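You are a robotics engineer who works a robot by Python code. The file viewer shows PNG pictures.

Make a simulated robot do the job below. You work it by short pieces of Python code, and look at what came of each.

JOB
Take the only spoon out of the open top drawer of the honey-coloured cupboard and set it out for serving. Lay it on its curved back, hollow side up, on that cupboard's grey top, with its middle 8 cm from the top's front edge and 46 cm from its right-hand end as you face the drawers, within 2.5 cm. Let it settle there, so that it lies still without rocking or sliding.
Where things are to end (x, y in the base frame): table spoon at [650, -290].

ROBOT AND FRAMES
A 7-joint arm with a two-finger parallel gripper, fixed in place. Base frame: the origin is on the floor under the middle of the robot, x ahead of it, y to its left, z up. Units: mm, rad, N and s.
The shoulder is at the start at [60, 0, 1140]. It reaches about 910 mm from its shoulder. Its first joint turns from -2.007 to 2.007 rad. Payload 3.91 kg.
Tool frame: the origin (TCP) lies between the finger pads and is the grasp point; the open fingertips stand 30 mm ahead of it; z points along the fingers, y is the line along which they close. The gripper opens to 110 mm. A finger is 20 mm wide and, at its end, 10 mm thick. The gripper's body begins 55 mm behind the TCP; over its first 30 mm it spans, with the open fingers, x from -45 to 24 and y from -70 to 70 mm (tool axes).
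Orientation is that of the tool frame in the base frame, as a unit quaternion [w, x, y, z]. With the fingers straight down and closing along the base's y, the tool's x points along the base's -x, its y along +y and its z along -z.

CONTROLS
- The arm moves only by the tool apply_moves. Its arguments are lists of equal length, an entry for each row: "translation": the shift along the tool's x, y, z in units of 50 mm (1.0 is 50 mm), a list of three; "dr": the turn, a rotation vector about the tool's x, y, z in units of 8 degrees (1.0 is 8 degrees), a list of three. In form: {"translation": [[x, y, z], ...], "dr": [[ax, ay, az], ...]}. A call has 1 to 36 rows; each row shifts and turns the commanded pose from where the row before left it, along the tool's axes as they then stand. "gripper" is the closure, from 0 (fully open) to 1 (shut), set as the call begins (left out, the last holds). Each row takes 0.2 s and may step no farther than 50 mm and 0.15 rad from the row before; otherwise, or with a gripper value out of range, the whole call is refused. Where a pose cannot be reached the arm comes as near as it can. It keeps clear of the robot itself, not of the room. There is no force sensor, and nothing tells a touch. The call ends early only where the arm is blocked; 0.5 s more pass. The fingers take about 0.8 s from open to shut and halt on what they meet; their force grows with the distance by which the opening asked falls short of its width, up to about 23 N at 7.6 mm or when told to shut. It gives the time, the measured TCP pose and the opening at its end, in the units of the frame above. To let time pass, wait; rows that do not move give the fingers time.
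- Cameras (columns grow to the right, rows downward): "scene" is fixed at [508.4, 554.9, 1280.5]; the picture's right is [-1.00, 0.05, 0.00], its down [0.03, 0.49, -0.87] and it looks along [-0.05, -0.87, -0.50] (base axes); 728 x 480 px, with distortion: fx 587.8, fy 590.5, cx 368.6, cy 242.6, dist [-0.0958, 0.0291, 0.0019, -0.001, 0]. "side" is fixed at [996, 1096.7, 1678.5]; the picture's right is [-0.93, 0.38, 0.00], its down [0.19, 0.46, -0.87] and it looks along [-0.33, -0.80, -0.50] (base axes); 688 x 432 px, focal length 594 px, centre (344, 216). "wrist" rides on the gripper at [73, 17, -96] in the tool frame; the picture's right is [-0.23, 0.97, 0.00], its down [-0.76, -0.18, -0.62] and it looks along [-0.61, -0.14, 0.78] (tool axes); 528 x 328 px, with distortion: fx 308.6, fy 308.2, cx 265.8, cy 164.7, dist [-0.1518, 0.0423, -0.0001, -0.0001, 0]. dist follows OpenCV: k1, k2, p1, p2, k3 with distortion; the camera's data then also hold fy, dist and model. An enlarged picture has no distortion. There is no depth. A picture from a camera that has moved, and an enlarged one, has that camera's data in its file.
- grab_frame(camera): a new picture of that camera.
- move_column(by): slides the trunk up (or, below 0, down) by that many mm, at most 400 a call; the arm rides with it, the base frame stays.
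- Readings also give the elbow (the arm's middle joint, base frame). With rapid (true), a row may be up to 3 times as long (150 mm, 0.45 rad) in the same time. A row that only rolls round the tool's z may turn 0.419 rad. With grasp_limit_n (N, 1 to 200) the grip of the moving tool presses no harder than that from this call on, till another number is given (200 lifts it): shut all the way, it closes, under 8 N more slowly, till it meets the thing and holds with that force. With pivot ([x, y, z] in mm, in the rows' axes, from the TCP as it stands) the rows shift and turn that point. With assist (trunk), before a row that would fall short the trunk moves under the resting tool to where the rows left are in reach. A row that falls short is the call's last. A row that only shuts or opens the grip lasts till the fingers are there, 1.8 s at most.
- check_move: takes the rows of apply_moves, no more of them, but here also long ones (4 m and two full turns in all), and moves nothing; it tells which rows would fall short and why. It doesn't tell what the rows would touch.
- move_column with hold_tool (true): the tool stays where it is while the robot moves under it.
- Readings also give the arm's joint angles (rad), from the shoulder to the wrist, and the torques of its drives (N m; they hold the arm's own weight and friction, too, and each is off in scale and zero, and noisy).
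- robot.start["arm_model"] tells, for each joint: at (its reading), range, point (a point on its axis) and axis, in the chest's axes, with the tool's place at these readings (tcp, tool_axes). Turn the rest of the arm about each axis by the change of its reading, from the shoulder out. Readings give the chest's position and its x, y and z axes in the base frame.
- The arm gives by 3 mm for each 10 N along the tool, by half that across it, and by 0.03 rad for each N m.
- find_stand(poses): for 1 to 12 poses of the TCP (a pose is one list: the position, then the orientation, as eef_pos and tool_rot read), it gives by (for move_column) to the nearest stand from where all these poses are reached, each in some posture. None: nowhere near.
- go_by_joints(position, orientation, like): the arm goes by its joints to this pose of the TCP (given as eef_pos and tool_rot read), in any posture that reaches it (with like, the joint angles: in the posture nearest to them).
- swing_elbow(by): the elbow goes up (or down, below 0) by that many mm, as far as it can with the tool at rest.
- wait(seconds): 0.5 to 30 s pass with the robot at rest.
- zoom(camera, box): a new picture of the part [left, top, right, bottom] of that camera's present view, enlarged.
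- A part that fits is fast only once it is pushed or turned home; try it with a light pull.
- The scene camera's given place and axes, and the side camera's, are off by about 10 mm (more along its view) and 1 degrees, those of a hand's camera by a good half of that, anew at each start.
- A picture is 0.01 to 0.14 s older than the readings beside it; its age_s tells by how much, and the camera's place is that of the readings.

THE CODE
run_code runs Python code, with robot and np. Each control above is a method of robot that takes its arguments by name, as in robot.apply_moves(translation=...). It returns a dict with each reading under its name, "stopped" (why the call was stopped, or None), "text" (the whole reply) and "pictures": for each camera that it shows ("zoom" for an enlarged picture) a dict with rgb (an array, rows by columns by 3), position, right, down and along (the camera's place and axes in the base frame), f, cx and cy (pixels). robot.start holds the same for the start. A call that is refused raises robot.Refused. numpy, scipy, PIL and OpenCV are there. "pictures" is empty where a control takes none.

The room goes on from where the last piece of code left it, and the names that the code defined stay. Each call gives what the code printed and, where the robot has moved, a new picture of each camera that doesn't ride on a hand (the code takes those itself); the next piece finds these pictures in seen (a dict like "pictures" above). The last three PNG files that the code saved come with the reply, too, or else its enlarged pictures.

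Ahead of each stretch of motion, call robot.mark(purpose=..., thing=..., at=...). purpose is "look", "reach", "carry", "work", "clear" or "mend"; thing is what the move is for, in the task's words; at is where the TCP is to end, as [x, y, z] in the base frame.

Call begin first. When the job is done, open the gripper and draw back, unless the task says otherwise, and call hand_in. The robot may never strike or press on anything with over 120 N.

Request:
begin()

```text
The code runs in /workdir/runs/start0.
time: 0.0
eef_pos: [631.3, 165.5, 991.3]
tool_rot: [0.001, 0.001, 1.0, 0.0]
gripper_width: 110.0
joint angles: [-0.026, 0.934, 0.471, 1.34, -0.459, 0.972, 0.59]
joint torques: [0.1, -22.3, 6.21, -3.12, 0.49, -0.01, -0.11]
elbow: [389.6, 28.8, 1343.6]
trunk travel left (down, up): [-725.0, 265.0]
chest position: [0.6, 0.4, 1139.4]
chest axes: [[1.0, -0.0004, -0.0002], [0.0004, 1.0, -0.0001], [0.0002, 0.0001, 1.0]]
at 0 s; pictures: scene, side
```

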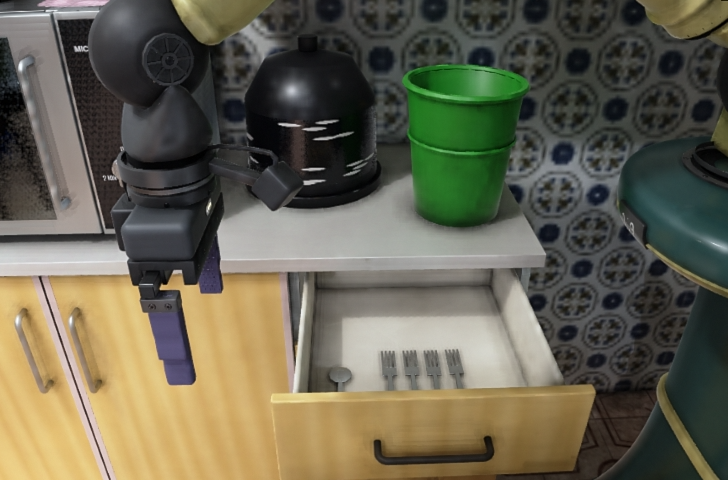

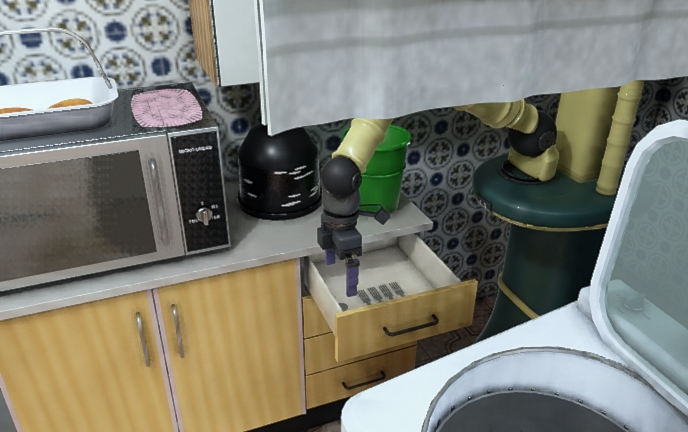

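```python
print(robot.start.keys())
for k,v in robot.start.items():
    if k not in('pictures',): print(k, v)
from PIL import Image
w=robot.grab_frame(camera='wrist')
print(w['text'])
p=w['pictures']['wrist']
print({k:v for k,v in p.items() if k!='rgb'})
Image.fromarray(p['rgb']).resize((1056,656),Image.LANCZOS).save('w0.png')
z=robot.zoom(camera='scene',box=[280,260,600,470]); Image.fromarray(z['pictures']['zoom']['rgb']).save('z1.png')
print({k:v for k,v in z['pictures']['zoom'].items() if k!='rgb'}, z['pictures']['zoom']['rgb'].shape)
z2=robot.zoom(camera='side',box=[290,220,490,350]); Image.fromarray(z2['pictures']['zoom']['rgb']).save('z2.png')
print({k:v for k,v in z2['pictures']['zoom'].items() if k!='rgb'})
```

```text
dict_keys(['stopped', 'text', 'time', 'eef_pos', 'tool_rot', 'gripper_width', 'joint angles', 'joint torques', 'elbow', 'trunk travel left (down, up)', 'chest position', 'chest axes', 'pictures', 'arm_model'])
stopped None
text time: 0.0
eef_pos: [631.3, 165.5, 991.3]
tool_rot: [0.001, 0.001, 1.0, 0.0]
gripper_width: 110.0
joint angles: [-0.026, 0.934, 0.471, 1.34, -0.459, 0.972, 0.59]
joint torques: [0.1, -22.3, 6.21, -3.12, 0.49, -0.01, -0.11]
elbow: [389.6, 28.8, 1343.6]
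trunk travel left (down, up): [-725.0, 265.0]
chest position: [0.6, 0.4, 1139.4]
chest axes: [[1.0, -0.0004, -0.0002], [0.0004, 1.0, -0.0001], [0.0002, 0.0001, 1.0]]
time 0.0
eef_pos [631.3, 165.5, 991.3]
tool_rot [0.001, 0.001, 1.0, 0.0]
gripper_width 110.0
joint angles [-0.026, 0.934, 0.471, 1.34, -0.459, 0.972, 0.59]
joint torques [0.1, -22.3, 6.21, -3.12, 0.49, -0.01, -0.11]
elbow [389.6, 28.8, 1343.6]
trunk travel left (down, up) [-725.0, 265.0]
chest position [0.6, 0.4, 1139.4]
chest axes [[1.0, -0.0004, -0.0002], [0.0004, 1.0, -0.0001], [0.0002, 0.0001, 1.0]]
arm_model {'at': [-0.02583, 0.93462, 0.47089, 1.34059, -0.45832, 0.97267, 0.59079], 'range': [[-1.95477, 1.95477], [-0.31416, 2.70526], [-2.56563, 2.56563], [0.03491, 2.56563], [-2.86234, 2.86234], [-2.00713, 2.00713], [-3.00197, 3.00197]], 'point': [[59.8, -0.1, -99.8], [59.7, -0.1, 0.2], [153.5, 2.3, 69.5], [391.5, 25.5, 204.2], [485.0, 68.1, 176.1], [630.6, 165.4, 57.0], [630.7, 165.4, -13.0]], 'axis': [[0.0002, 0.0001, -1.0], [-0.0257, 0.9997, 0.0001], [0.804, 0.0207, 0.5943], [-0.2925, 0.8839, 0.3649], [0.6876, 0.4596, -0.5622], [-0.5564, 0.8309, -0.0011], [0.0015, -0.0003, -1.0]], 'slides': [False, False, False, False, False, False, False], 'tcp': [630.9, 165.4, -148.0], 'tool_axes': [[-1.0, 0.0007, -0.0015], [0.0007, 1.0, -0.0003], [0.0015, -0.0003, -1.0]]}
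taken
{'position': array([ 560.2,  183.1, 1087.7]), 'right': array([ 2.285e-01,  9.736e-01, -3.000e-04]), 'down': array([ 0.7597, -0.1782,  0.6253]), 'along': array([ 0.6088, -0.143 , -0.7803]), 'f': 308.6, 'cx': 265.8, 'cy': 164.7, 'fy': 308.2, 'dist': array([-1.518e-01,  4.230e-02, -1.000e-04, -1.000e-04,  0.000e+00]), 'model': 'radial', 'age_s': 0.047}
{'position': array([ 508.4,  554.9, 1280.5]), 'right': array([-0.9986,  0.052 ,  0.    ]), 'down': array([ 0.0258,  0.4945, -0.8688]), 'along': array([-0.0452, -0.8676, -0.4951]), 'f': 1305.7, 'cx': 199.3, 'cy': -37.9, 'age_s': 0.025} (479, 728, 3)
{'position': array([ 996. , 1096.7, 1678.5]), 'right': array([-0.9268,  0.3757,  0.    ]), 'down': array([ 0.188 ,  0.4637, -0.8659]), 'along': array([-0.3253, -0.8024, -0.5003]), 'f': 1972.1, 'cx': 191.1, 'cy': -13.3, 'age_s': 0.034}
at 0 s; pictures: w0.png, z1.png, z2.png
```

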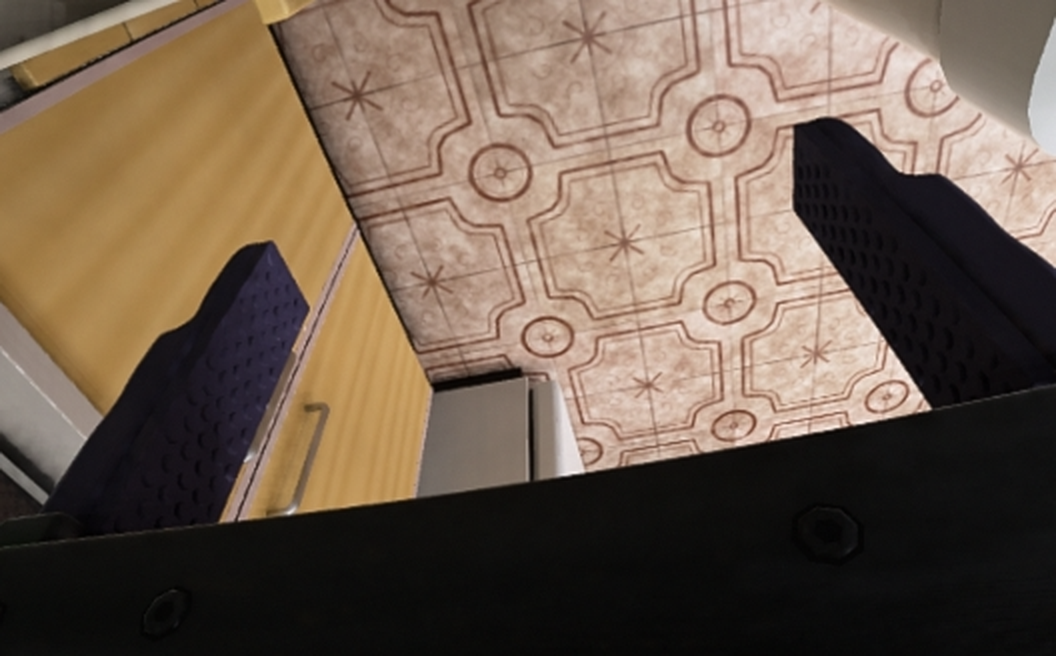

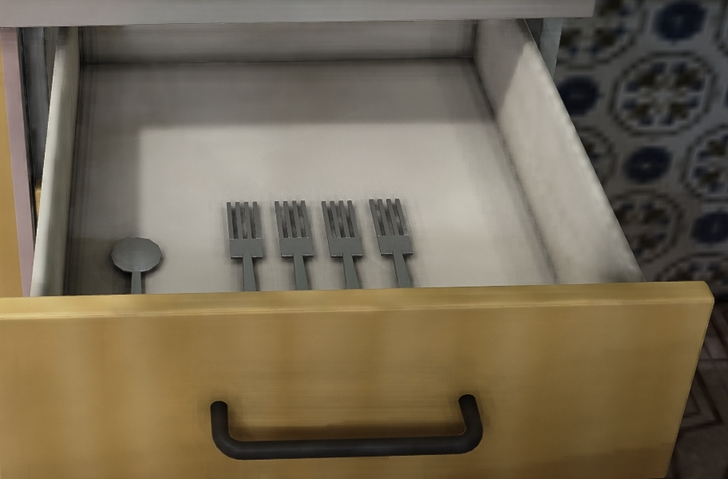

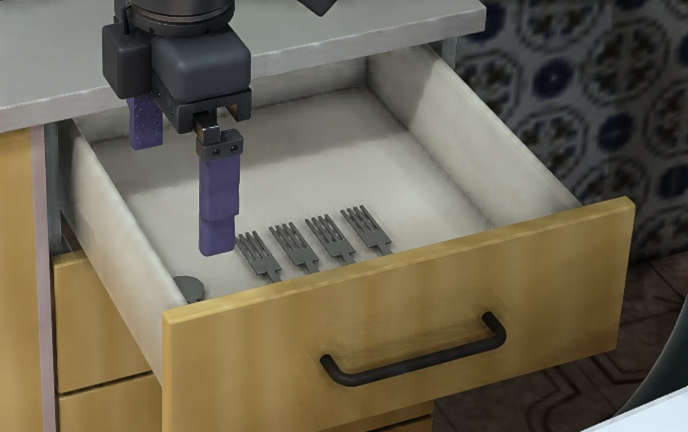

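```python
import cv2
def Z(cam,box,name):
    z=robot.zoom(camera=cam,box=box); p=z['pictures']['zoom']; Image.fromarray(p['rgb']).save(name); return p
def ray(p,u,v):
    if 'dist' in p and p['dist'] is not None:
        K=np.array([[p['f'],0,p['cx']],[0,p.get('fy',p['f']),p['cy']],[0,0,1]])
        x,y=cv2.undistortPointsIter(np.array([[[u,v]]],float),K,np.array(p['dist']),None,None,(3,100,1e-9))[0,0]
    else:
        x=(u-p['cx'])/p['f']; y=(v-p['cy'])/p['f']
    d=np.array(p['along'])+x*np.array(p['right'])+y*np.array(p['down'])
    return np.array(p['position'],float), d/np.linalg.norm(d)
def tri(*rs):
    A=np.zeros((3,3));b=np.zeros(3)
    for o,d in rs:
        M=np.eye(3)-np.outer(d,d);A+=M;b+=M@o
    X=np.linalg.solve(A,b)
    return X.round(1),[round(float(np.linalg.norm(np.cross(X-o,d))),1) for o,d in rs]
def onz(r,z):
    o,d=r; return (o+d*(z-o[2])/d[2]).round(1)
def proj(p,X):
    X=np.array(X,float)-p['position']
    c=np.array([X@p['right'],X@p['down'],X@p['along']])
    if 'dist' in p:
        K=np.array([[p['f'],0,p['cx']],[0,p.get('fy',p['f']),p['cy']],[0,0,1]])
        return cv2.projectPoints(c[None],np.zeros(3),np.zeros(3),K,np.array(p['dist']))[0][0,0]
    return np.array([p['cx']+p['f']*c[0]/c[2],p['cy']+p['f']*c[1]/c[2]])
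A=z['pictures']['zoom'];B=z2['pictures']['zoom']
for n,a,b in [('front top right corner(front)',(714,296),(635,205)),('front top left',(-14,313),(170,322)),('spoon bowl',(136,254),(187,289)),('fork4 tip',(385,200),(352,208)),('fork1 tip',(243,202),(247,233)),('back right floor corner',(474,59),(367,84)),('top corner low',(594,17),(485,31)),('handle R',(467,400),(488,317)),('handle L',(219,407),(326,359))]:
    print(n,tri(ray(A,*a),ray(B,*b)))
a1=Z('scene',[290,340,400,412],'a1.png')
a2=Z('scene',[0,150,330,370],'a2.png')
a3=Z('side',[140,170,360,310],'a3.png')
```

```text
front top right corner(front) (array([174.3,  14.4, 726. ]), [12.6, 12.6])
front top left (array([593.4,  49.1, 765. ]), [14.1, 14.1])
spoon bowl (array([ 515.2, -111.8,  654.3]), [15.7, 15.7])
fork4 tip (array([ 333.8, -169. ,  647. ]), [14.8, 14.8])
fork1 tip (array([ 438.7, -160.9,  655.7]), [15.3, 15.3])
back right floor corner (array([ 234.9, -330.4,  658.2]), [15.2, 15.2])
top corner low (array([ 212.6, -158.9,  808. ]), [14.0, 14.0])
handle R (array([320. ,  37.6, 672.8]), [13.3, 13.3])
handle L (array([467. ,  48.2, 686.7]), [13.5, 13.5])
at 0 s; pictures: a1.png, a2.png, a3.png
```

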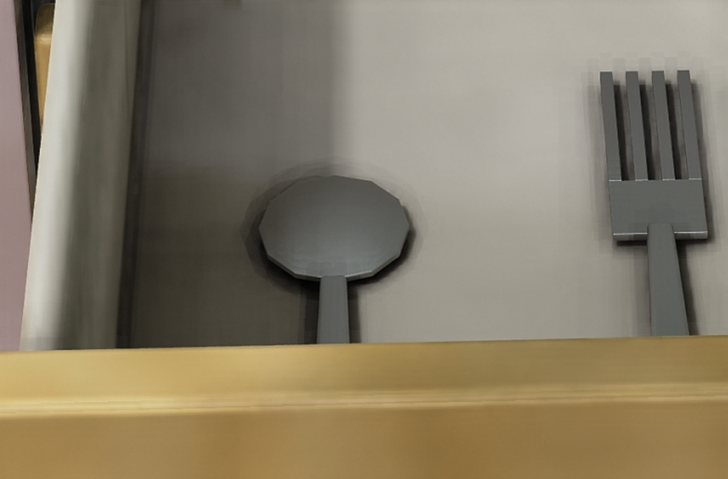

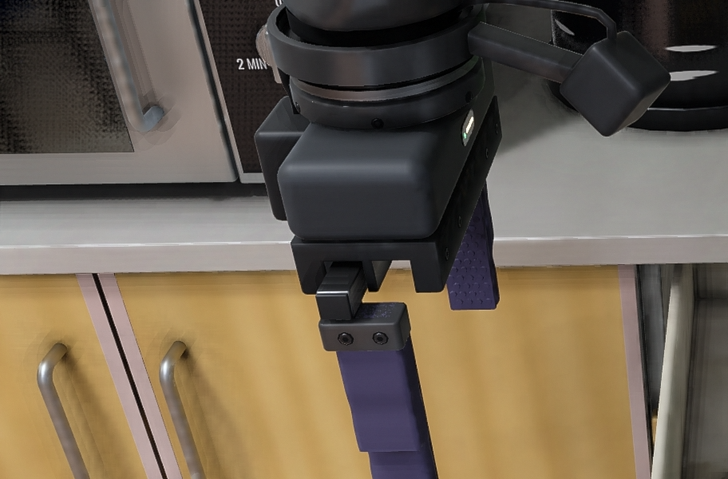

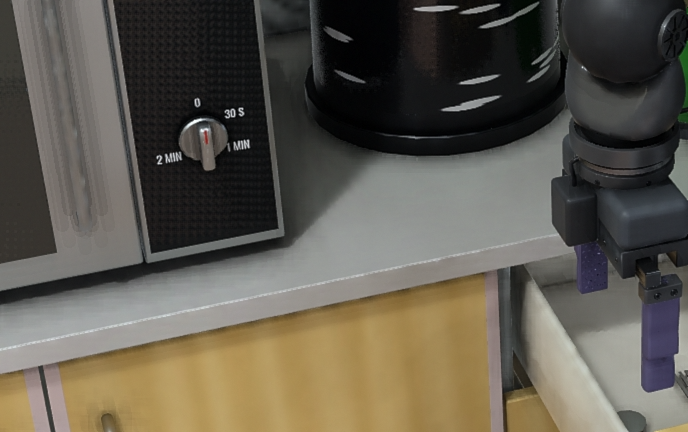

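```python
b1=Z('scene',[100,255,310,394],'b1.png')
b2=Z('side',[280,225,400,301],'b2.png')
b3=Z('scene',[440,190,620,410],'b3.png')
for p in (b1,b2):
    print([ (np.round(proj(p,[x,y,961.3]),0)) for y in (230.5,110.5) for x in (621.3,641.3)])
print(b3['rgb'].shape)
```

```text
[array([335., 505.]), array([242., 509.]), array([426., 182.]), array([352., 184.])]
[array([429., 376.]), array([376., 389.]), array([305., 196.]), array([255., 207.])]
(479, 728, 3)
at 0 s; pictures: b1.png, b2.png, b3.png
```

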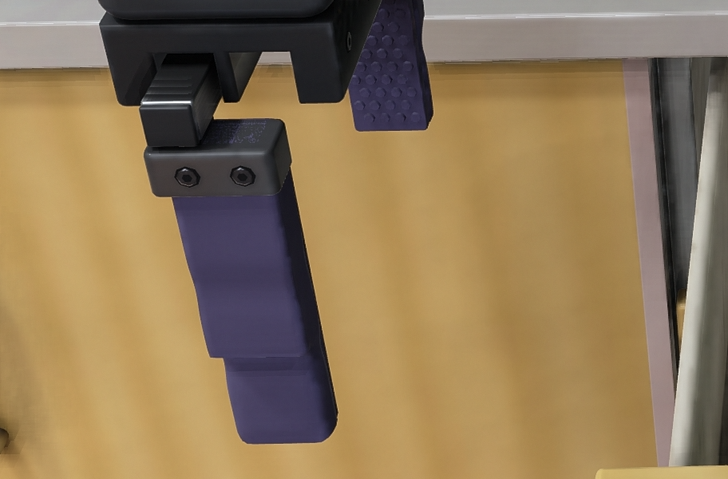

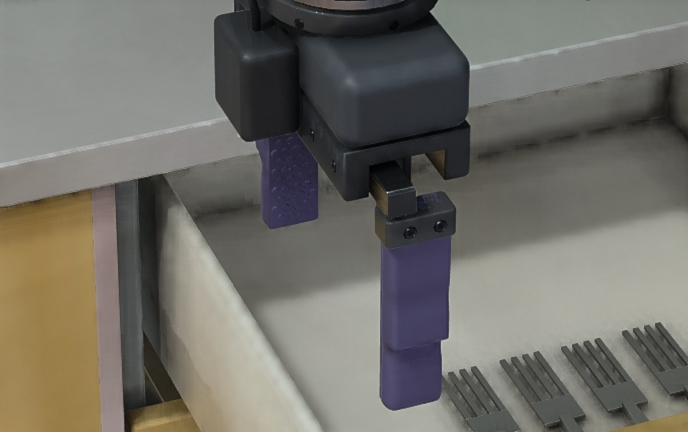

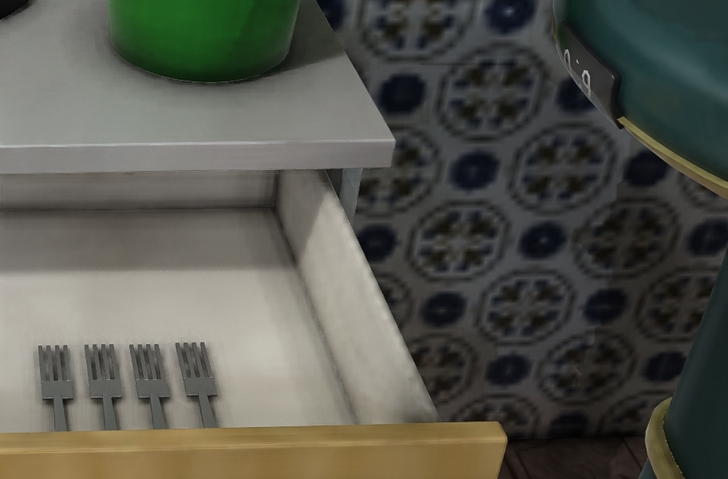

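```python
from scipy.optimize import least_squares
from scipy.spatial.transform import Rotation as Rot
def corr(p,c):
    q=dict(p); R=Rot.from_rotvec(c[3:6]).as_matrix()
    q['position']=np.array(p['position'])+c[:3]
    for k in('right','down','along'): q[k]=R@np.array(p[k])
    return q
# unknown structure
names=['xe','ye','zt','zl','xfl','xfr','yf','zf','xh1','xh2','yh','zh','zfl','xb','yb','x4','y4','x1','y1','xs','ys','zs','xd','yd','xm','ym','zm']
x0=dict(xe=190,ye=-210,zt=830,zl=810,xfl=580,xfr=170,yf=20,zf=750,xh1=320,xh2=460,yh=40,zh=680,zfl=650,xb=230,yb=-330,x4=330,y4=-170,x1=440,y1=-170,xs=515,ys=-110,zs=655,xd=580,yd=-230,xm=700,ym=-280,zm=850)
def obs(s):
    O=[]
    # fingertips
    O+=[('s',b1,[621.3,230.5,961.3],(328,442),3),('s',b1,[641.3,230.5,961.3],(242,443),3),('s',b1,[621.3,110.5,961.3],(427,130),3),('s',b1,[641.3,110.5,961.3],(355,131),3)]
    O+=[('d',b2,[621.3,230.5,961.3],(441,399),3),('d',b2,[641.3,230.5,961.3],(389,410),3),('d',b2,[621.3,110.5,961.3],(318,217),3),('d',b2,[641.3,110.5,961.3],(267,229),3)]
    O+=[('s',b3,[s['xe'],s['ye'],s['zt']],(394,139),2),('s',b3,[s['xe'],s['ye'],s['zl']],(391,165),2)]
    O+=[('d',B,[s['xe'],s['ye'],s['zt']],(486,7),2),('d',B,[s['xe'],s['ye'],s['zl']],(485,31),2)]
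    O+=[('s',b3,[s['xfr'],s['yf'],s['zf']],(507,437),2),('d',B,[s['xfr'],s['yf'],s['zf']],(635,205),2)]
    O+=[('s',b1,[s['xfl'],s['yf']-18,s['zf']],(597,471),6),('d',B,[s['xfl'],s['yf'],s['zf']],(170,322),2)]
    O+=[('s',A,[s['xh1'],s['yh'],s['zh']],(467,400),3),('d',B,[s['xh1'],s['yh'],s['zh']],(488,317),3),('s',A,[s['xh2'],s['yh'],s['zh']],(219,407),3),('d',B,[s['xh2'],s['yh'],s['zh']],(326,359),3)]
    O+=[('s',A,[s['xb'],s['yb'],s['zfl']],(474,59),3),('d',B,[s['xb'],s['yb'],s['zfl']],(367,84),3)]
    O+=[('s',A,[s['x4'],s['y4'],s['zfl']+4],(385,199),2),('d',B,[s['x4'],s['y4'],s['zfl']+4],(352,208),2)]
    O+=[('s',A,[s['x1'],s['y1'],s['zfl']+4],(243,202),2),('d',b2,[s['x1'],s['y1'],s['zfl']+4],(460,370),3)]
    O+=[('s',A,[s['xs'],s['ys'],s['zs']],(136,254),2),('d',B,[s['xs'],s['ys'],s['zs']],(186,290),4)]
    O+=[('s',b1,[s['xd'],s['yd'],s['zl']],(650,58),6),('d',b2,[s['xd'],s['yd'],s['zl']],(115,185),6)]
    O+=[('d',a3,[s['xm'],s['ym'],s['zm']],(146,263),2),('s',a2,[s['xm'],s['ym'],s['zm']],(239,183),2)]
    return O
def lines(s):
    return [('s',a2,[700,s['ye'],s['zt']],[[0,246],[700,236]]),('d',a3,[700,s['ye'],s['zt']],[[0,349],[550,236]]),
            ('s',a2,[700,s['ye'],s['zl']],[[0,274],[700,263]]),('d',a3,[700,s['ye'],s['zl']],[[0,374],[550,258]])]
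def res(v,prior_target=False):
    cs,cd=v[:6],v[6:12]; s=dict(zip(names,v[12:])); r=[]
    for c,p,X,uv,sg in obs(s):
        r+=list((proj(corr(p,cs if c=='s' else cd),X)-uv)/sg)
    for c,p,X,uvs in lines(s):
        q=corr(p,cs if c=='s' else cd); a=proj(q,X); b=proj(q,np.array(X)+[100,0,0]); n=np.array([-(b-a)[1],(b-a)[0]]); n/=np.linalg.norm(n)
        r+=[n@(np.array(uv)-a)/2 for uv in uvs]
    for c in(cs,cd): r+=list(c[:3]/10)+list(c[3:]/0.015)
    if prior_target: r+=[(s['xe']-190)/3,(s['ye']+210)/3]
    return np.array(r)
for pt in (False,True):
    sol=least_squares(res,np.r_[np.zeros(12),[x0[n] for n in names]],args=(pt,),x_scale='jac')
    print(sol.cost, sol.x[:12].round(3)); print({n:round(v,1) for n,v in zip(names,sol.x[12:])})
print(sol.fun.round(1))
```

```text
6.923607865300637 [-4.233e+00  6.361e+00 -4.173e+00  1.100e-02  4.000e-03  1.100e-02
  2.322e+00  2.232e+00 -2.007e+00 -7.000e-03  7.000e-03  6.000e-03]
{'xe': np.float64(187.5), 'ye': np.float64(-216.5), 'zt': np.float64(795.2), 'zl': np.float64(771.4), 'xfl': np.float64(596.8), 'xfr': np.float64(205.7), 'yf': np.float64(59.7), 'zf': np.float64(769.1), 'xh1': np.float64(330.7), 'xh2': np.float64(470.0), 'yh': np.float64(59.4), 'zh': np.float64(695.6), 'zfl': np.float64(645.3), 'xb': np.float64(230.6), 'yb': np.float64(-348.7), 'x4': np.float64(336.7), 'y4': np.float64(-165.6), 'x1': np.float64(439.5), 'y1': np.float64(-165.9), 'xs': np.float64(517.2), 'ys': np.float64(-110.8), 'zs': np.float64(652.3), 'xd': np.float64(600.2), 'yd': np.float64(-215.7), 'xm': np.float64(897.5), 'ym': np.float64(-269.9), 'zm': np.float64(815.5)}
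7.0861290059123245 [-5.021e+00  6.605e+00 -3.489e+00  1.200e-02  4.000e-03  1.200e-02
  3.642e+00  6.740e-01 -2.332e+00 -6.000e-03  8.000e-03  5.000e-03]
{'xe': np.float64(190.2), 'ye': np.float64(-210.5), 'zt': np.float64(798.7), 'zl': np.float64(775.1), 'xfl': np.float64(596.8), 'xfr': np.float64(206.2), 'yf': np.float64(60.8), 'zf': np.float64(770.0), 'xh1': np.float64(331.1), 'xh2': np.float64(470.1), 'yh': np.float64(60.7), 'zh': np.float64(696.7), 'zfl': np.float64(647.9), 'xb': np.float64(232.1), 'yb': np.float64(-344.4), 'x4': np.float64(337.7), 'y4': np.float64(-162.1), 'x1': np.float64(440.2), 'y1': np.float64(-162.4), 'xs': np.float64(517.5), 'ys': np.float64(-108.3), 'zs': np.float64(654.2), 'xd': np.float64(600.5), 'yd': np.float64(-210.1), 'xm': np.float64(896.8), 'ym': np.float64(-266.8), 'zm': np.float64(817.0)}
[ 1.1 -0.1 -0.6  0.3 -0.  -0.2 -0.5 -0.1  0.1 -0.3 -0.3  0.3 -0.2  0.3
  0.2 -0.1  0.8  0.  -0.3  0.6 -0.1  0.2 -0.6 -0.4 -0.2  0.6  0.4  0.1
  0.1 -1.7 -0.   0.2  0.   0.  -0.1 -0.2  0.   0.1  0.   0.1 -0.3 -0.4
  0.4  0.3 -0.2 -0.   0.2 -0.   0.2 -0.1 -0.2  0.2  0.   0.2 -0.2 -0.5
 -0.8 -0.1  0.8 -0.5  0.   0.1  0.  -0.   0.6 -0.5  0.2 -0.3  0.4 -0.4
  0.  -0.2 -0.5  0.7 -0.3  0.8  0.2  0.8  0.4  0.1 -0.2 -0.4  0.5  0.3
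  0.1 -0.2]
at 0 s; pictures: none, as the robot has not moved
```

```python
CS,CD=sol.x[:6].copy(),sol.x[6:12].copy()
def enh(p,name,lo=30,hi=150):
    g=p['rgb'].astype(float); g=np.clip((g-lo)/(hi-lo),0,1)*255
    Image.fromarray(g.astype(np.uint8)).resize((g.shape[1]*3//2,g.shape[0]*3//2),Image.BICUBIC).save(name)
acc=[];acc2=[]
for i in range(4):
    c1=robot.zoom(camera='scene',box=[310,357,370,397])['pictures']['zoom'];acc.append(c1['rgb'].astype(float))
    c2=robot.zoom(camera='side',box=[320,291,370,322])['pictures']['zoom'];acc2.append(c2['rgb'].astype(float))
c1['rgb']=np.mean(acc,0);c2['rgb']=np.mean(acc2,0)
enh(c1,'c1.png');enh(c2,'c2.png')
q=corr(a1,CS)
for uv in [(260,228),(410,228),(333,177),(335,278),(320,277),(347,277),(317,343),(350,343)]: print(uv,onz(ray(q,*uv),654))
print('wall top',onz(ray(q,22,345),760),onz(ray(q,60,345),760),'wall foot',onz(ray(q,130,345),648))
q=corr(a3,CD); print('microwave corner',onz(ray(q,284,236),817)); print('pot',[onz(ray(q,*uv),799) for uv in [(305,110),(350,143),(420,156),(490,150),(550,125)]])
```

```text
(260, 228) [ 534.3 -108.8  654. ]
(410, 228) [ 499.7 -107.6  654. ]
(333, 177) [ 517.5 -125.3  654. ]
(335, 278) [517.  -91.9 654. ]
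(320, 277) [520.4 -92.3 654. ]
(347, 277) [514.3 -92.1 654. ]
(317, 343) [521.  -71.6 654. ]
(350, 343) [513.6 -71.4 654. ]
wall top [572.4  34.7 760. ] [565.4  34.9 760. ] wall foot [563.1 -78.6 648. ]
microwave corner [ 778.4 -266.6  817. ]
pot [array([ 703.3, -519.8,  799. ]), array([ 677.9, -438. ,  799. ]), array([ 621.7, -388.9,  799. ]), array([ 555.7, -375.6,  799. ]), array([ 485.2, -401.5,  799. ])]
at 0 s; pictures: c1.png, c2.png
```

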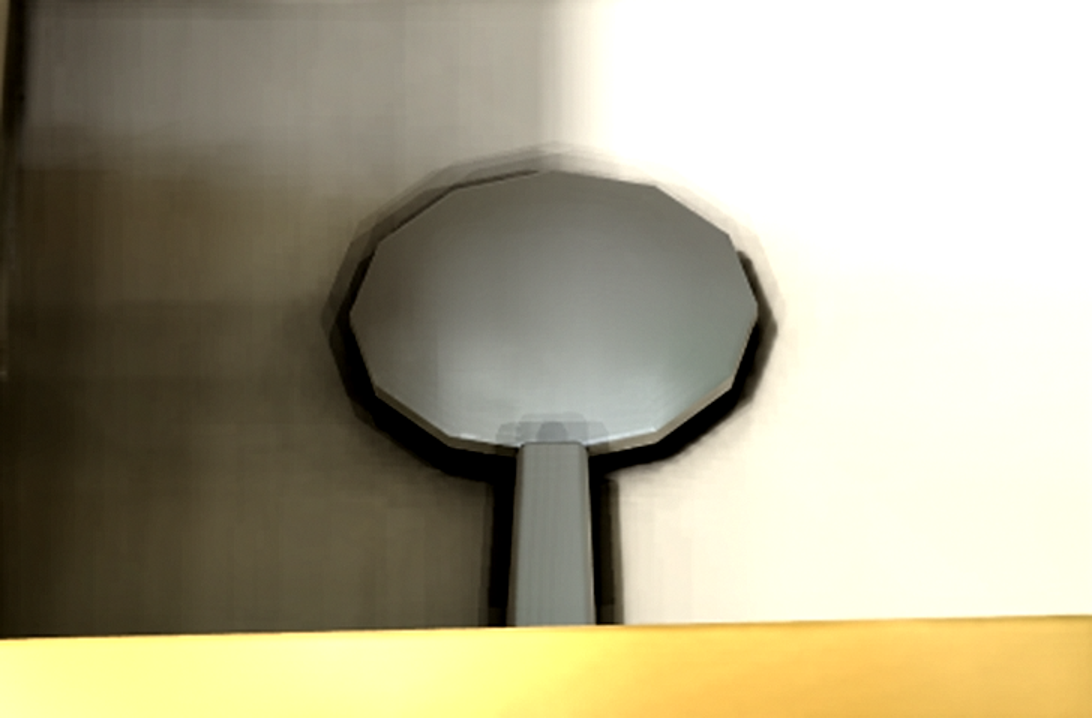

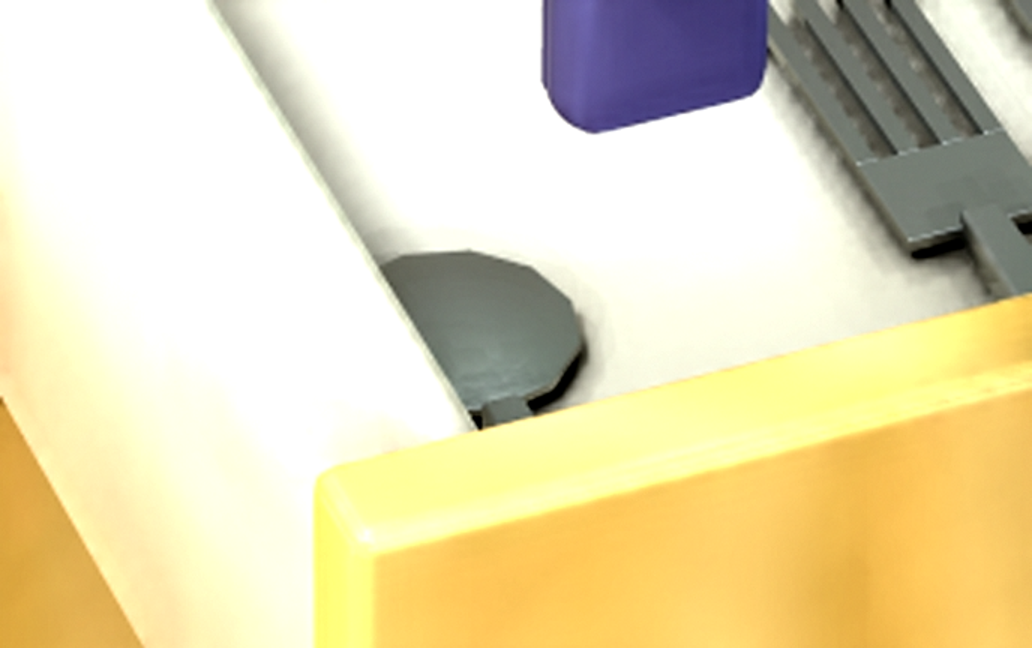

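```python
d1=Z('scene',[70,130,330,302],'d1.png')
d2=Z('side',[290,180,410,256],'d2.png')
d3=Z('scene',[250,255,400,410],'d3.png')
S=lambda p:corr(p,CS); D=lambda p:corr(p,CD)
T0=np.array([631.3,165.5,991.3])
for n,a,b in [('housing bl',(120,104),(347,200)),('housing br',(343,101),(469,177)),('housing tl',(101,22),(345,152)),('housing tr',(330,24),(470,123)),('mount bl',(153,196),(387,247)),('mount br',(283,194),(455,232)),('slide',(145,145),(389,217))]:
    X,e=tri(ray(S(b1),*a),ray(D(b2),*b)); print(n,(X-T0).round(1),e)
```

```text
housing bl [22.1 56.3 55.5] [0.2, 0.2]
housing br [-22.6  55.7  54.1] [0.7, 0.7]
housing tl [22.4 55.2 74.3] [0.4, 0.4]
housing tr [-22.9  55.3  74.1] [0.5, 0.5]
mount bl [13.4 71.  43.3] [0.1, 0.1]
mount br [-11.9  69.6  42.2] [0.1, 0.1]
slide [12.8 70.8 55.4] [0.2, 0.2]
at 0 s; pictures: d1.png, d2.png, d3.png
```

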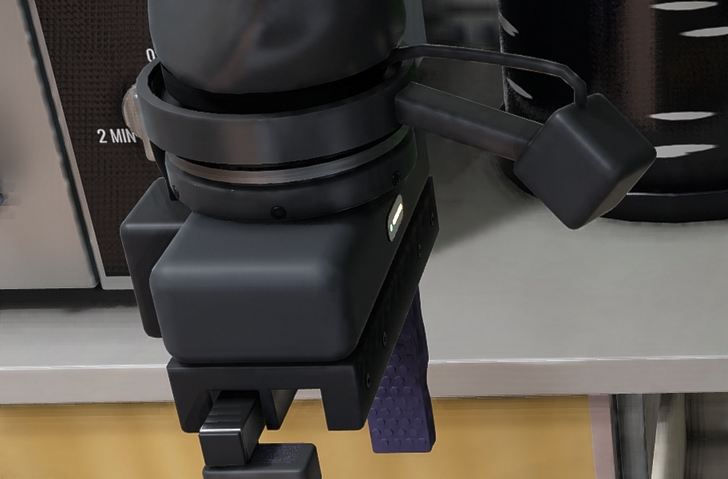

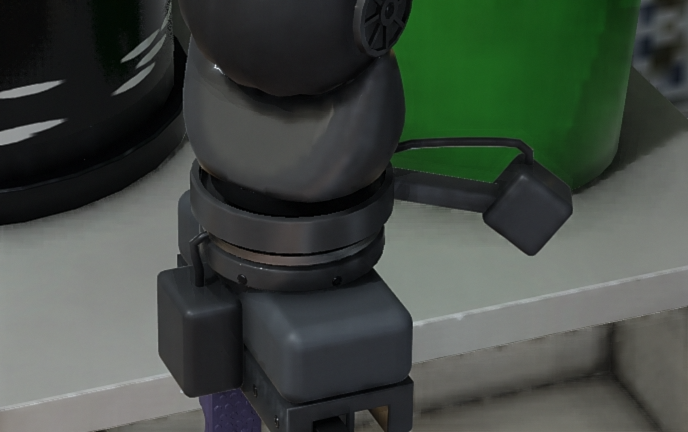

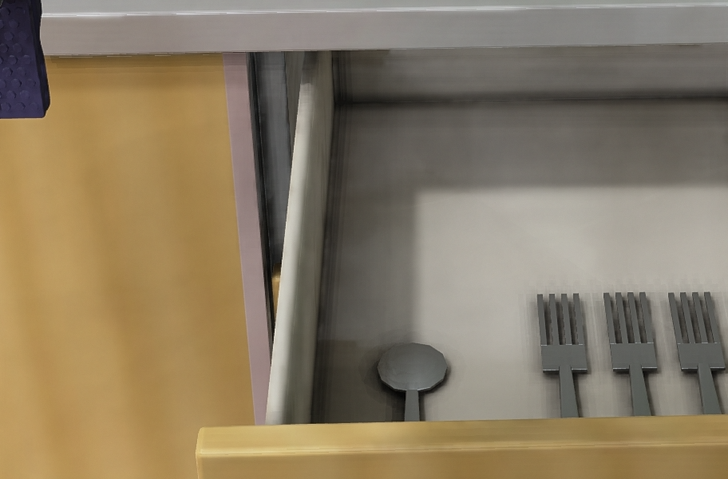

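```python
def yline(pairs):
    # line parallel to y through (x,z): rays in xz-plane
    A_=[];b_=[]
    for o,d in pairs:
        n=np.array([d[2],-d[0]]);n/=np.linalg.norm(n);A_.append(n);b_.append(n@o[[0,2]])
    return np.linalg.lstsq(np.array(A_),np.array(b_),rcond=None)[0].round(1)
print('left wall top inner',yline([ray(S(a1),60,345),ray(S(a1),88,10),ray(D(b2),166,177),ray(D(b2),322,430)]))
print('left wall top inner',yline([ray(S(a1),60,345),ray(S(a1),88,10),ray(D(c2),213/1.5,0),ray(D(c2),478/1.5,428/1.5)]))
print('right wall top outer',yline([ray(S(b3),326,170),ray(S(b3),440,421),ray(D(B),430,47),ray(D(B),582,205)]))
print('right wall foot',yline([ray(S(b3),275,210),ray(S(b3),357,421),ray(D(B),367,86),ray(D(B),492,227)]))
print('left foot',onz(ray(S(d3),337,105),648),onz(ray(S(d3),311,420),648))
print('front top back-left',onz(ray(S(d3),200,428),770),'front-left',onz(ray(S(d3),196,450),770))
print('wall meets front',[onz(ray(S(d3),270,424),z) for z in (740,750,760)])
print([ (z,onz(ray(S(b3),440,421),z), onz(ray(D(B),582,205),z)) for z in (740,750,760)])
```

```text
left wall top inner [566.8 749. ]
left wall top inner [566.8 749. ]
right wall top outer [226.  747.5]
right wall foot [233.1 646.7]
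left foot [ 563.5 -344.1  648. ] [565.9 -79.9 648. ]
front top back-left [596.3  47.3 770. ] front-left [596.6  58.7 770. ]
wall meets front [array([573.4,  15.6, 740. ]), array([572.1,  25.7, 750. ]), array([570.8,  35.9, 760. ])]
[(740, array([223.2,  15.8, 740. ]), array([220.2,  10.4, 740. ])), (750, array([228.4,  25.9, 750. ]), array([228.5,  22. , 750. ])), (760, array([233.6,  36.1, 760. ]), array([236.8,  33.6, 760. ]))]
at 0 s; pictures: none, as the robot has not moved
```

```python
for n,a,b in [('low',(576,229),(531,255)),('right',(656,152),(573,205)),('top',(597,95),(530,158))]:
    X,e=tri(ray(S(d1),*a),ray(D(d2),*b)); print(n,(X-T0).round(1),e)
def q2R(q): return Rot.from_quat([q[1],q[2],q[3],q[0]]).as_matrix()
def R2q(R): x,y,z,w=Rot.from_matrix(R).as_quat(); return [w,x,y,z]
def frame(xa,za):
    xa=np.array(xa,float);za=np.array(za,float);za/=np.linalg.norm(za);xa-=za*(xa@za);xa/=np.linalg.norm(xa)
    return np.c_[xa,np.cross(za,xa),za]
def rows(p0,R0,poses):
    T=[];Dr=[]
    for p,R in poses:
        T.append((R0.T@(np.array(p)-p0)/50).tolist()); Dr.append((Rot.from_matrix(R0.T@R).as_rotvec()/np.radians(8)).tolist()); p0=np.array(p,float);R0=R
    return dict(translation=T,dr=Dr)
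Rz=lambda d:Rot.from_euler('z',d,degrees=True).as_matrix()
Rx=lambda d:Rot.from_euler('x',d,degrees=True).as_matrix()
P0=np.array(robot.start['eef_pos']);R0=q2R(robot.start['tool_rot'])
for sgn in (1,-1):
    Rv=frame([0,sgn,0],[0,0,-1]); Rh=Rx(-90)@Rv
    for rs in (1,-1):
        poses=[([503,-60,850],Rv),([503,-60,678],Rv),([503,-60,880],Rv),([650,-230,880],Rv),([650,-230,830],Rv),([650,-190,830],Rx(-45)@Rv),([650,-160,805],Rh),([650,-180,860],Rh@Rz(90*rs)),([650,-220,810],Rh@Rz(179*rs))]
        r=robot.check_move(**rows(P0,R0,poses)); print(sgn,rs,r['text'])
```

```text
low [-77.4  30.   97.8] [0.2, 0.2]
right [-97.3  21.1 112. ] [3.0, 3.0]
top [-83.3  14.3 127.4] [0.8, 0.8]
1 1 would fall short: row 8, 9 (row 8: the arm would meet the robot's body; short by 24.0 mm and 0.646 rad; another posture of the arm reaches the last pose; with assist the robot looks for a place from which the rows are in reach)
1 -1 every row is in reach
-1 1 every row is in reach
-1 -1 would fall short: row 9 (row 9: joint 7 at its end (1 is at the shoulder); short by 31.0 mm and 0.698 rad; another posture of the arm reaches the last pose; with assist the robot looks for a place from which the rows are in reach)
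at 0 s; pictures: scene, side
```

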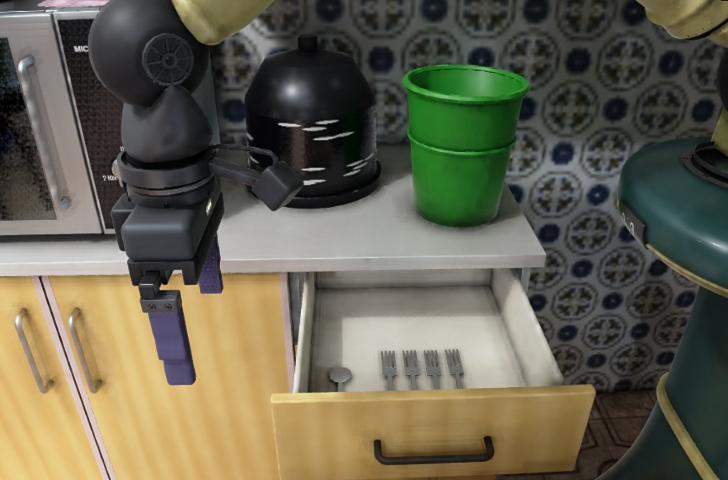

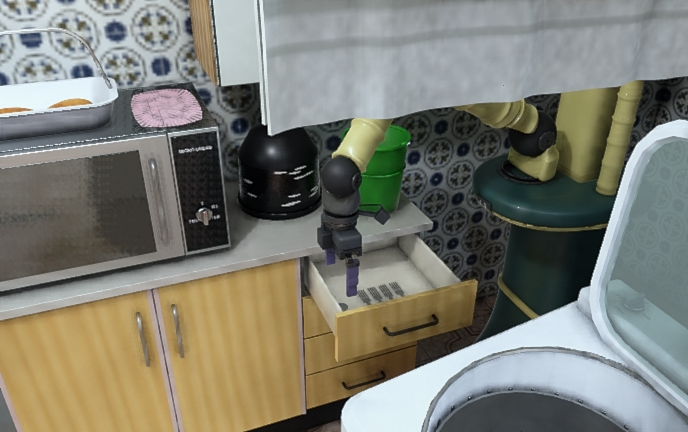

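```python
from scipy.spatial.transform import Slerp
from scipy.interpolate import CubicSpline, PchipInterpolator
cmd={'p':P0.copy(),'R':R0.copy()}
def path(wps,v=40,w=0.135,minrows=2,ease=True):
    ps=[cmd['p']]+[np.array(p,float) for p,R in wps]; Rs=[cmd['R']]+[R for p,R in wps]
    c=[max(np.linalg.norm(ps[i+1]-ps[i])/v,Rot.from_matrix(Rs[i].T@Rs[i+1]).magnitude()/w,1e-3) for i in range(len(wps))]
    t=np.r_[0,np.cumsum(c)]; sl=Slerp(t,Rot.from_matrix(Rs))
    f=PchipInterpolator(t,np.array(ps)) if len(ps)>2 else (lambda u: ps[0]+(ps[1]-ps[0])*u/t[-1])
    n=max(minrows,int(np.ceil(t[-1]))+(1 if ease else 0))
    while True:
        wt=np.ones(n)
        if ease and n>=3: wt[0]=wt[-1]=0.5
        u=np.minimum(np.cumsum(wt)/wt.sum()*t[-1],t[-1])
        poses=[(f(x),sl(x).as_matrix()) for x in u]
        r=rows(cmd['p'],cmd['R'],poses)
        if np.linalg.norm(r['translation'],axis=1).max()<0.99 and np.linalg.norm(r['dr'],axis=1).max()<1.065: return r,poses
        n+=1
def go(wps,gripper=None,extra=0,limit=None,**k):
    r,poses=path(wps,**k)
    for i in range(extra): r['translation'].append([0,0,0]); r['dr'].append([0,0,0])
    if gripper is not None: r['gripper']=gripper
    if limit is not None: r['grasp_limit_n']=limit
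    o=robot.apply_moves(**r)
    cmd['p'],cmd['R']=np.array(poses[-1][0]),poses[-1][1]
    print(len(r['dr']),'rows; stopped:',o['stopped'],'| pos',o['eef_pos'],'err',(np.array(o['eef_pos'])-cmd['p']).round(1),'rot err',Rot.from_matrix(q2R(o['tool_rot'])@cmd['R'].T).as_rotvec().round(3),'w',o['gripper_width'])
    print(' q',o['joint angles'],'tq',o['joint torques'],'elbow',o['elbow'],'chest',o['chest position'])
    return o
def W(name,s=2):
    p=robot.grab_frame(camera='wrist')['pictures']['wrist']
    Image.fromarray(p['rgb']).resize((528*s,328*s),Image.LANCZOS).save(name); return p
Rv=frame([0,1,0],[0,0,-1])
robot.mark(purpose='reach',thing='table spoon',at=[503,-35,790])
o=go([([540,40,900],Rz(-60)@frame([-1,0,0],[0,0,-1])),([503,-35,790],Rv)],gripper=1-58/110)
w1=W('w1.png')
print({k:v for k,v in w1.items() if k!='rgb'})
```

```text
13 rows; stopped: None | pos [503.8, -35.9, 787.6] err [ 0.8 -0.9 -2.4] rot err [-0.003 -0.003  0.   ] w 57.4
 q [0.086, 1.066, 0.007, 1.915, -0.04, 0.161, 1.531] tq [0.22, -19.8, 2.01, -0.83, 0.48, 0.01, -0.16] elbow [417.3, -30.2, 1294.9] chest [0.5, 0.2, 1139.4]
{'position': array([522.2,  37.9, 884. ]), 'right': array([ 0.974 , -0.2268,  0.0011]), 'down': array([-0.1779, -0.761 ,  0.6239]), 'along': array([-0.1407, -0.6079, -0.7814]), 'f': 308.6, 'cx': 265.8, 'cy': 164.7, 'fy': 308.2, 'dist': array([-1.518e-01,  4.230e-02, -1.000e-04, -1.000e-04,  0.000e+00]), 'model': 'radial', 'age_s': 0.05}
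at 4 s; pictures: scene, side, w1.png
```

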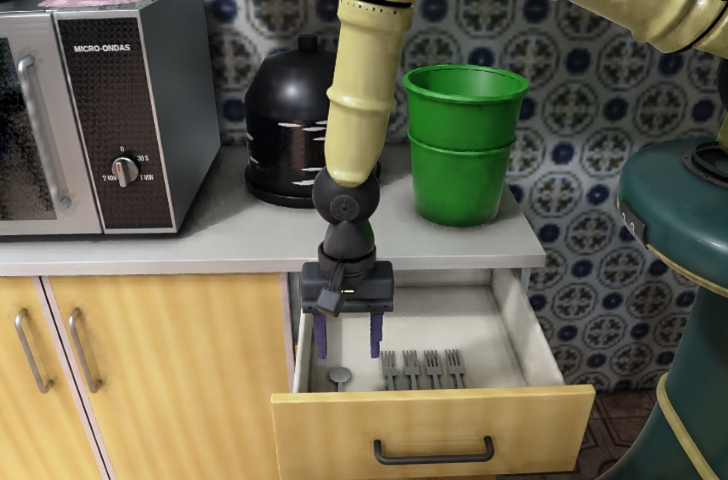

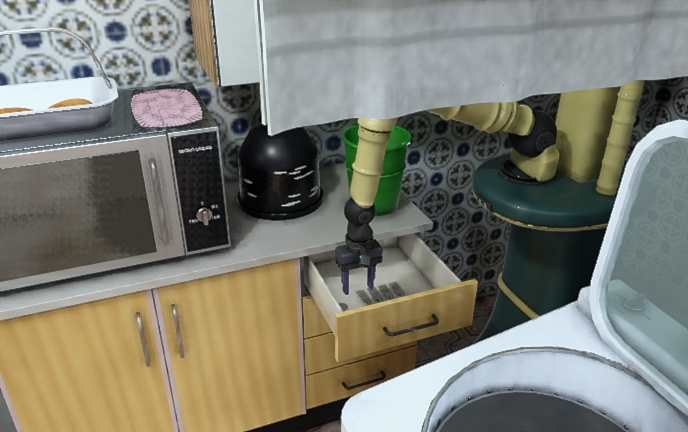

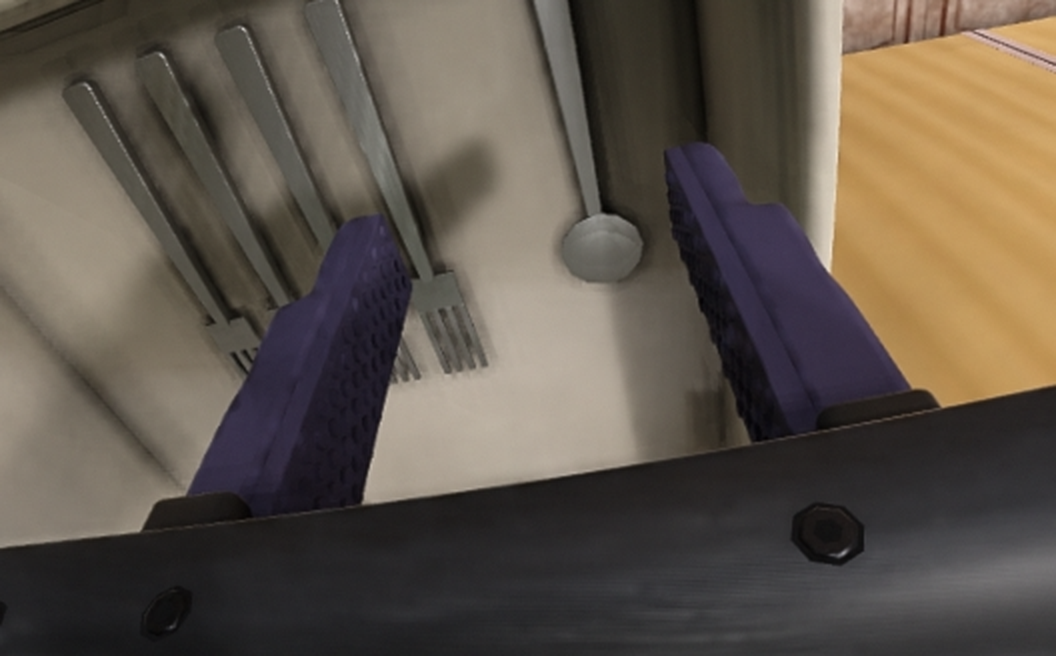

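```python
e1=Z('wrist',[256,95,346,151],'e1.png'); enh(e1,'e1.png',50,180)
e2=Z('wrist',[170,0,430,162],'e2.png'); Image.fromarray(e2['rgb']).resize((1056,656),Image.LANCZOS).save('e2.png')
e3=Z('scene',[280,250,420,400],'e3.png')
print(e1['rgb'].shape,e2['rgb'].shape,{k:v for k,v in e2.items() if k!='rgb'})
```

```text
(328, 528, 3) (328, 528, 3) {'position': array([522.2,  37.9, 884. ]), 'right': array([ 0.974 , -0.2268,  0.0011]), 'down': array([-0.1779, -0.761 ,  0.6239]), 'along': array([-0.1407, -0.6079, -0.7814]), 'f': 571.9, 'cx': 192.0, 'cy': 333.4, 'age_s': 0.05}
at 4 s; pictures: e1.png, e2.png, e3.png
```

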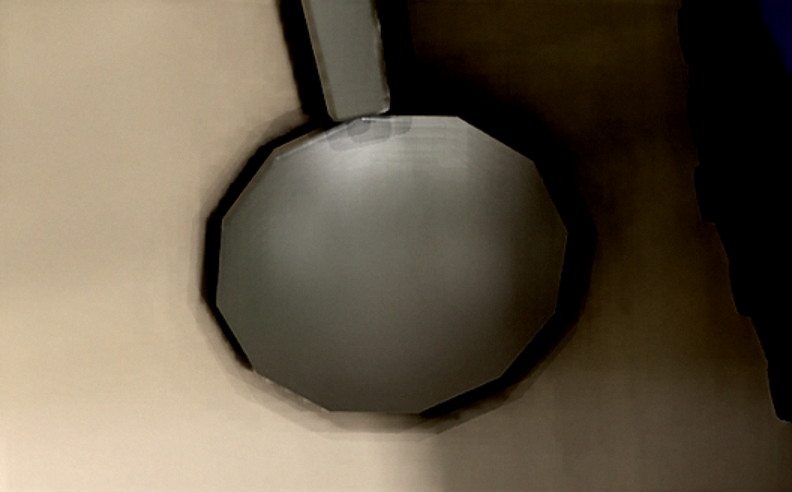

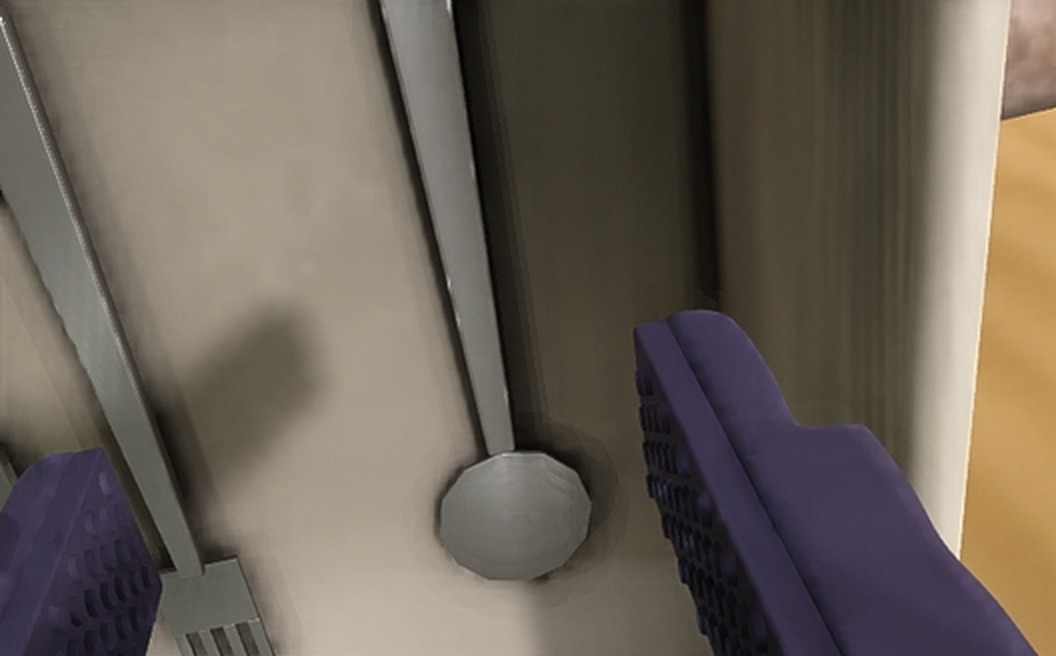

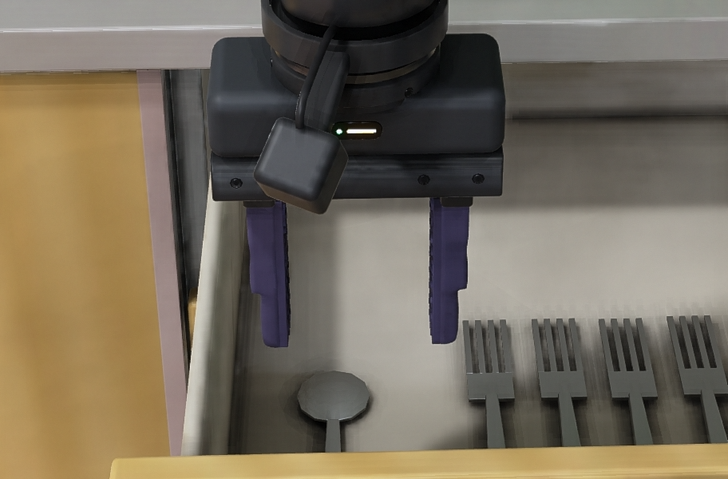

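```python
e4=Z('wrist',[150,60,280,200],'e4.png'); Image.fromarray(e4['rgb']).resize((e4['rgb'].shape[1]*2,e4['rgb'].shape[0]*2),Image.LANCZOS).save('e4.png')
e5=Z('side',[325,245,405,315],'e5.png')
e6=Z('scene',[305,325,405,395],'e6.png')
sv=[(549,170),(655,186),(728,234),(758,310),(731,381),(655,430),(376,384),(350,316),(378,238),(449,186)]
wv=[(422,412),(329,411),(251,371),(217,300),(222,221),(277,157),(533,160),(567,234),(556,312),(503,376)]
for a,b in zip(sv,wv): print(tri(ray(S(c1),a[0]/1.5,a[1]/1.5),ray(e1,b[0]/1.5,b[1]/1.5)))
print('fork')
for a,b in [((614,233),(237,559)),((609,180),(257,619)),((706,231),(162,574))]: print(tri(ray(S(a1),*a),ray(e2,b[0]/2,b[1]/2)))
print('neck',tri(ray(S(c1),521/1.5,443/1.5),ray(e1,388/1.5,110/1.5)),tri(ray(S(c1),585/1.5,443/1.5),ray(e1,333/1.5,121/1.5)))
print(e4['rgb'].shape,e5['rgb'].shape,e6['rgb'].shape)
```

```text
(array([ 519.2, -118.9,  660.2]), [1.8, 1.8])
(array([ 510.1, -117.6,  659.1]), [1.7, 1.7])
(array([ 503.6, -110.5,  659.9]), [1.4, 1.4])
(array([ 501.5, -102.3,  658.7]), [1.7, 1.7])
(array([503.8, -93. , 659.6]), [1.7, 1.7])
(array([510.3, -86.8, 660.3]), [1.7, 1.7])
(array([533.6, -90.6, 663.2]), [1.8, 1.8])
(array([535.9, -99.7, 662.3]), [1.8, 1.8])
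(array([ 533.7, -107.1,  664.2]), [1.8, 1.8])
(array([ 527.7, -114.1,  663.3]), [1.8, 1.8])
fork
(array([454. , -99.5, 657.5]), [1.2, 1.2])
(array([ 453.8, -117. ,  657.9]), [0.9, 0.9])
(array([ 433. , -102.6,  653.6]), [2.0, 2.0])
neck (array([521.3, -82.2, 663.9]), [1.7, 1.7]) (array([516.1, -82.6, 663.2]), [1.8, 1.8])
(328, 528, 3) (432, 688, 3) (479, 728, 3)
at 4 s; pictures: e4.png, e5.png, e6.png
```

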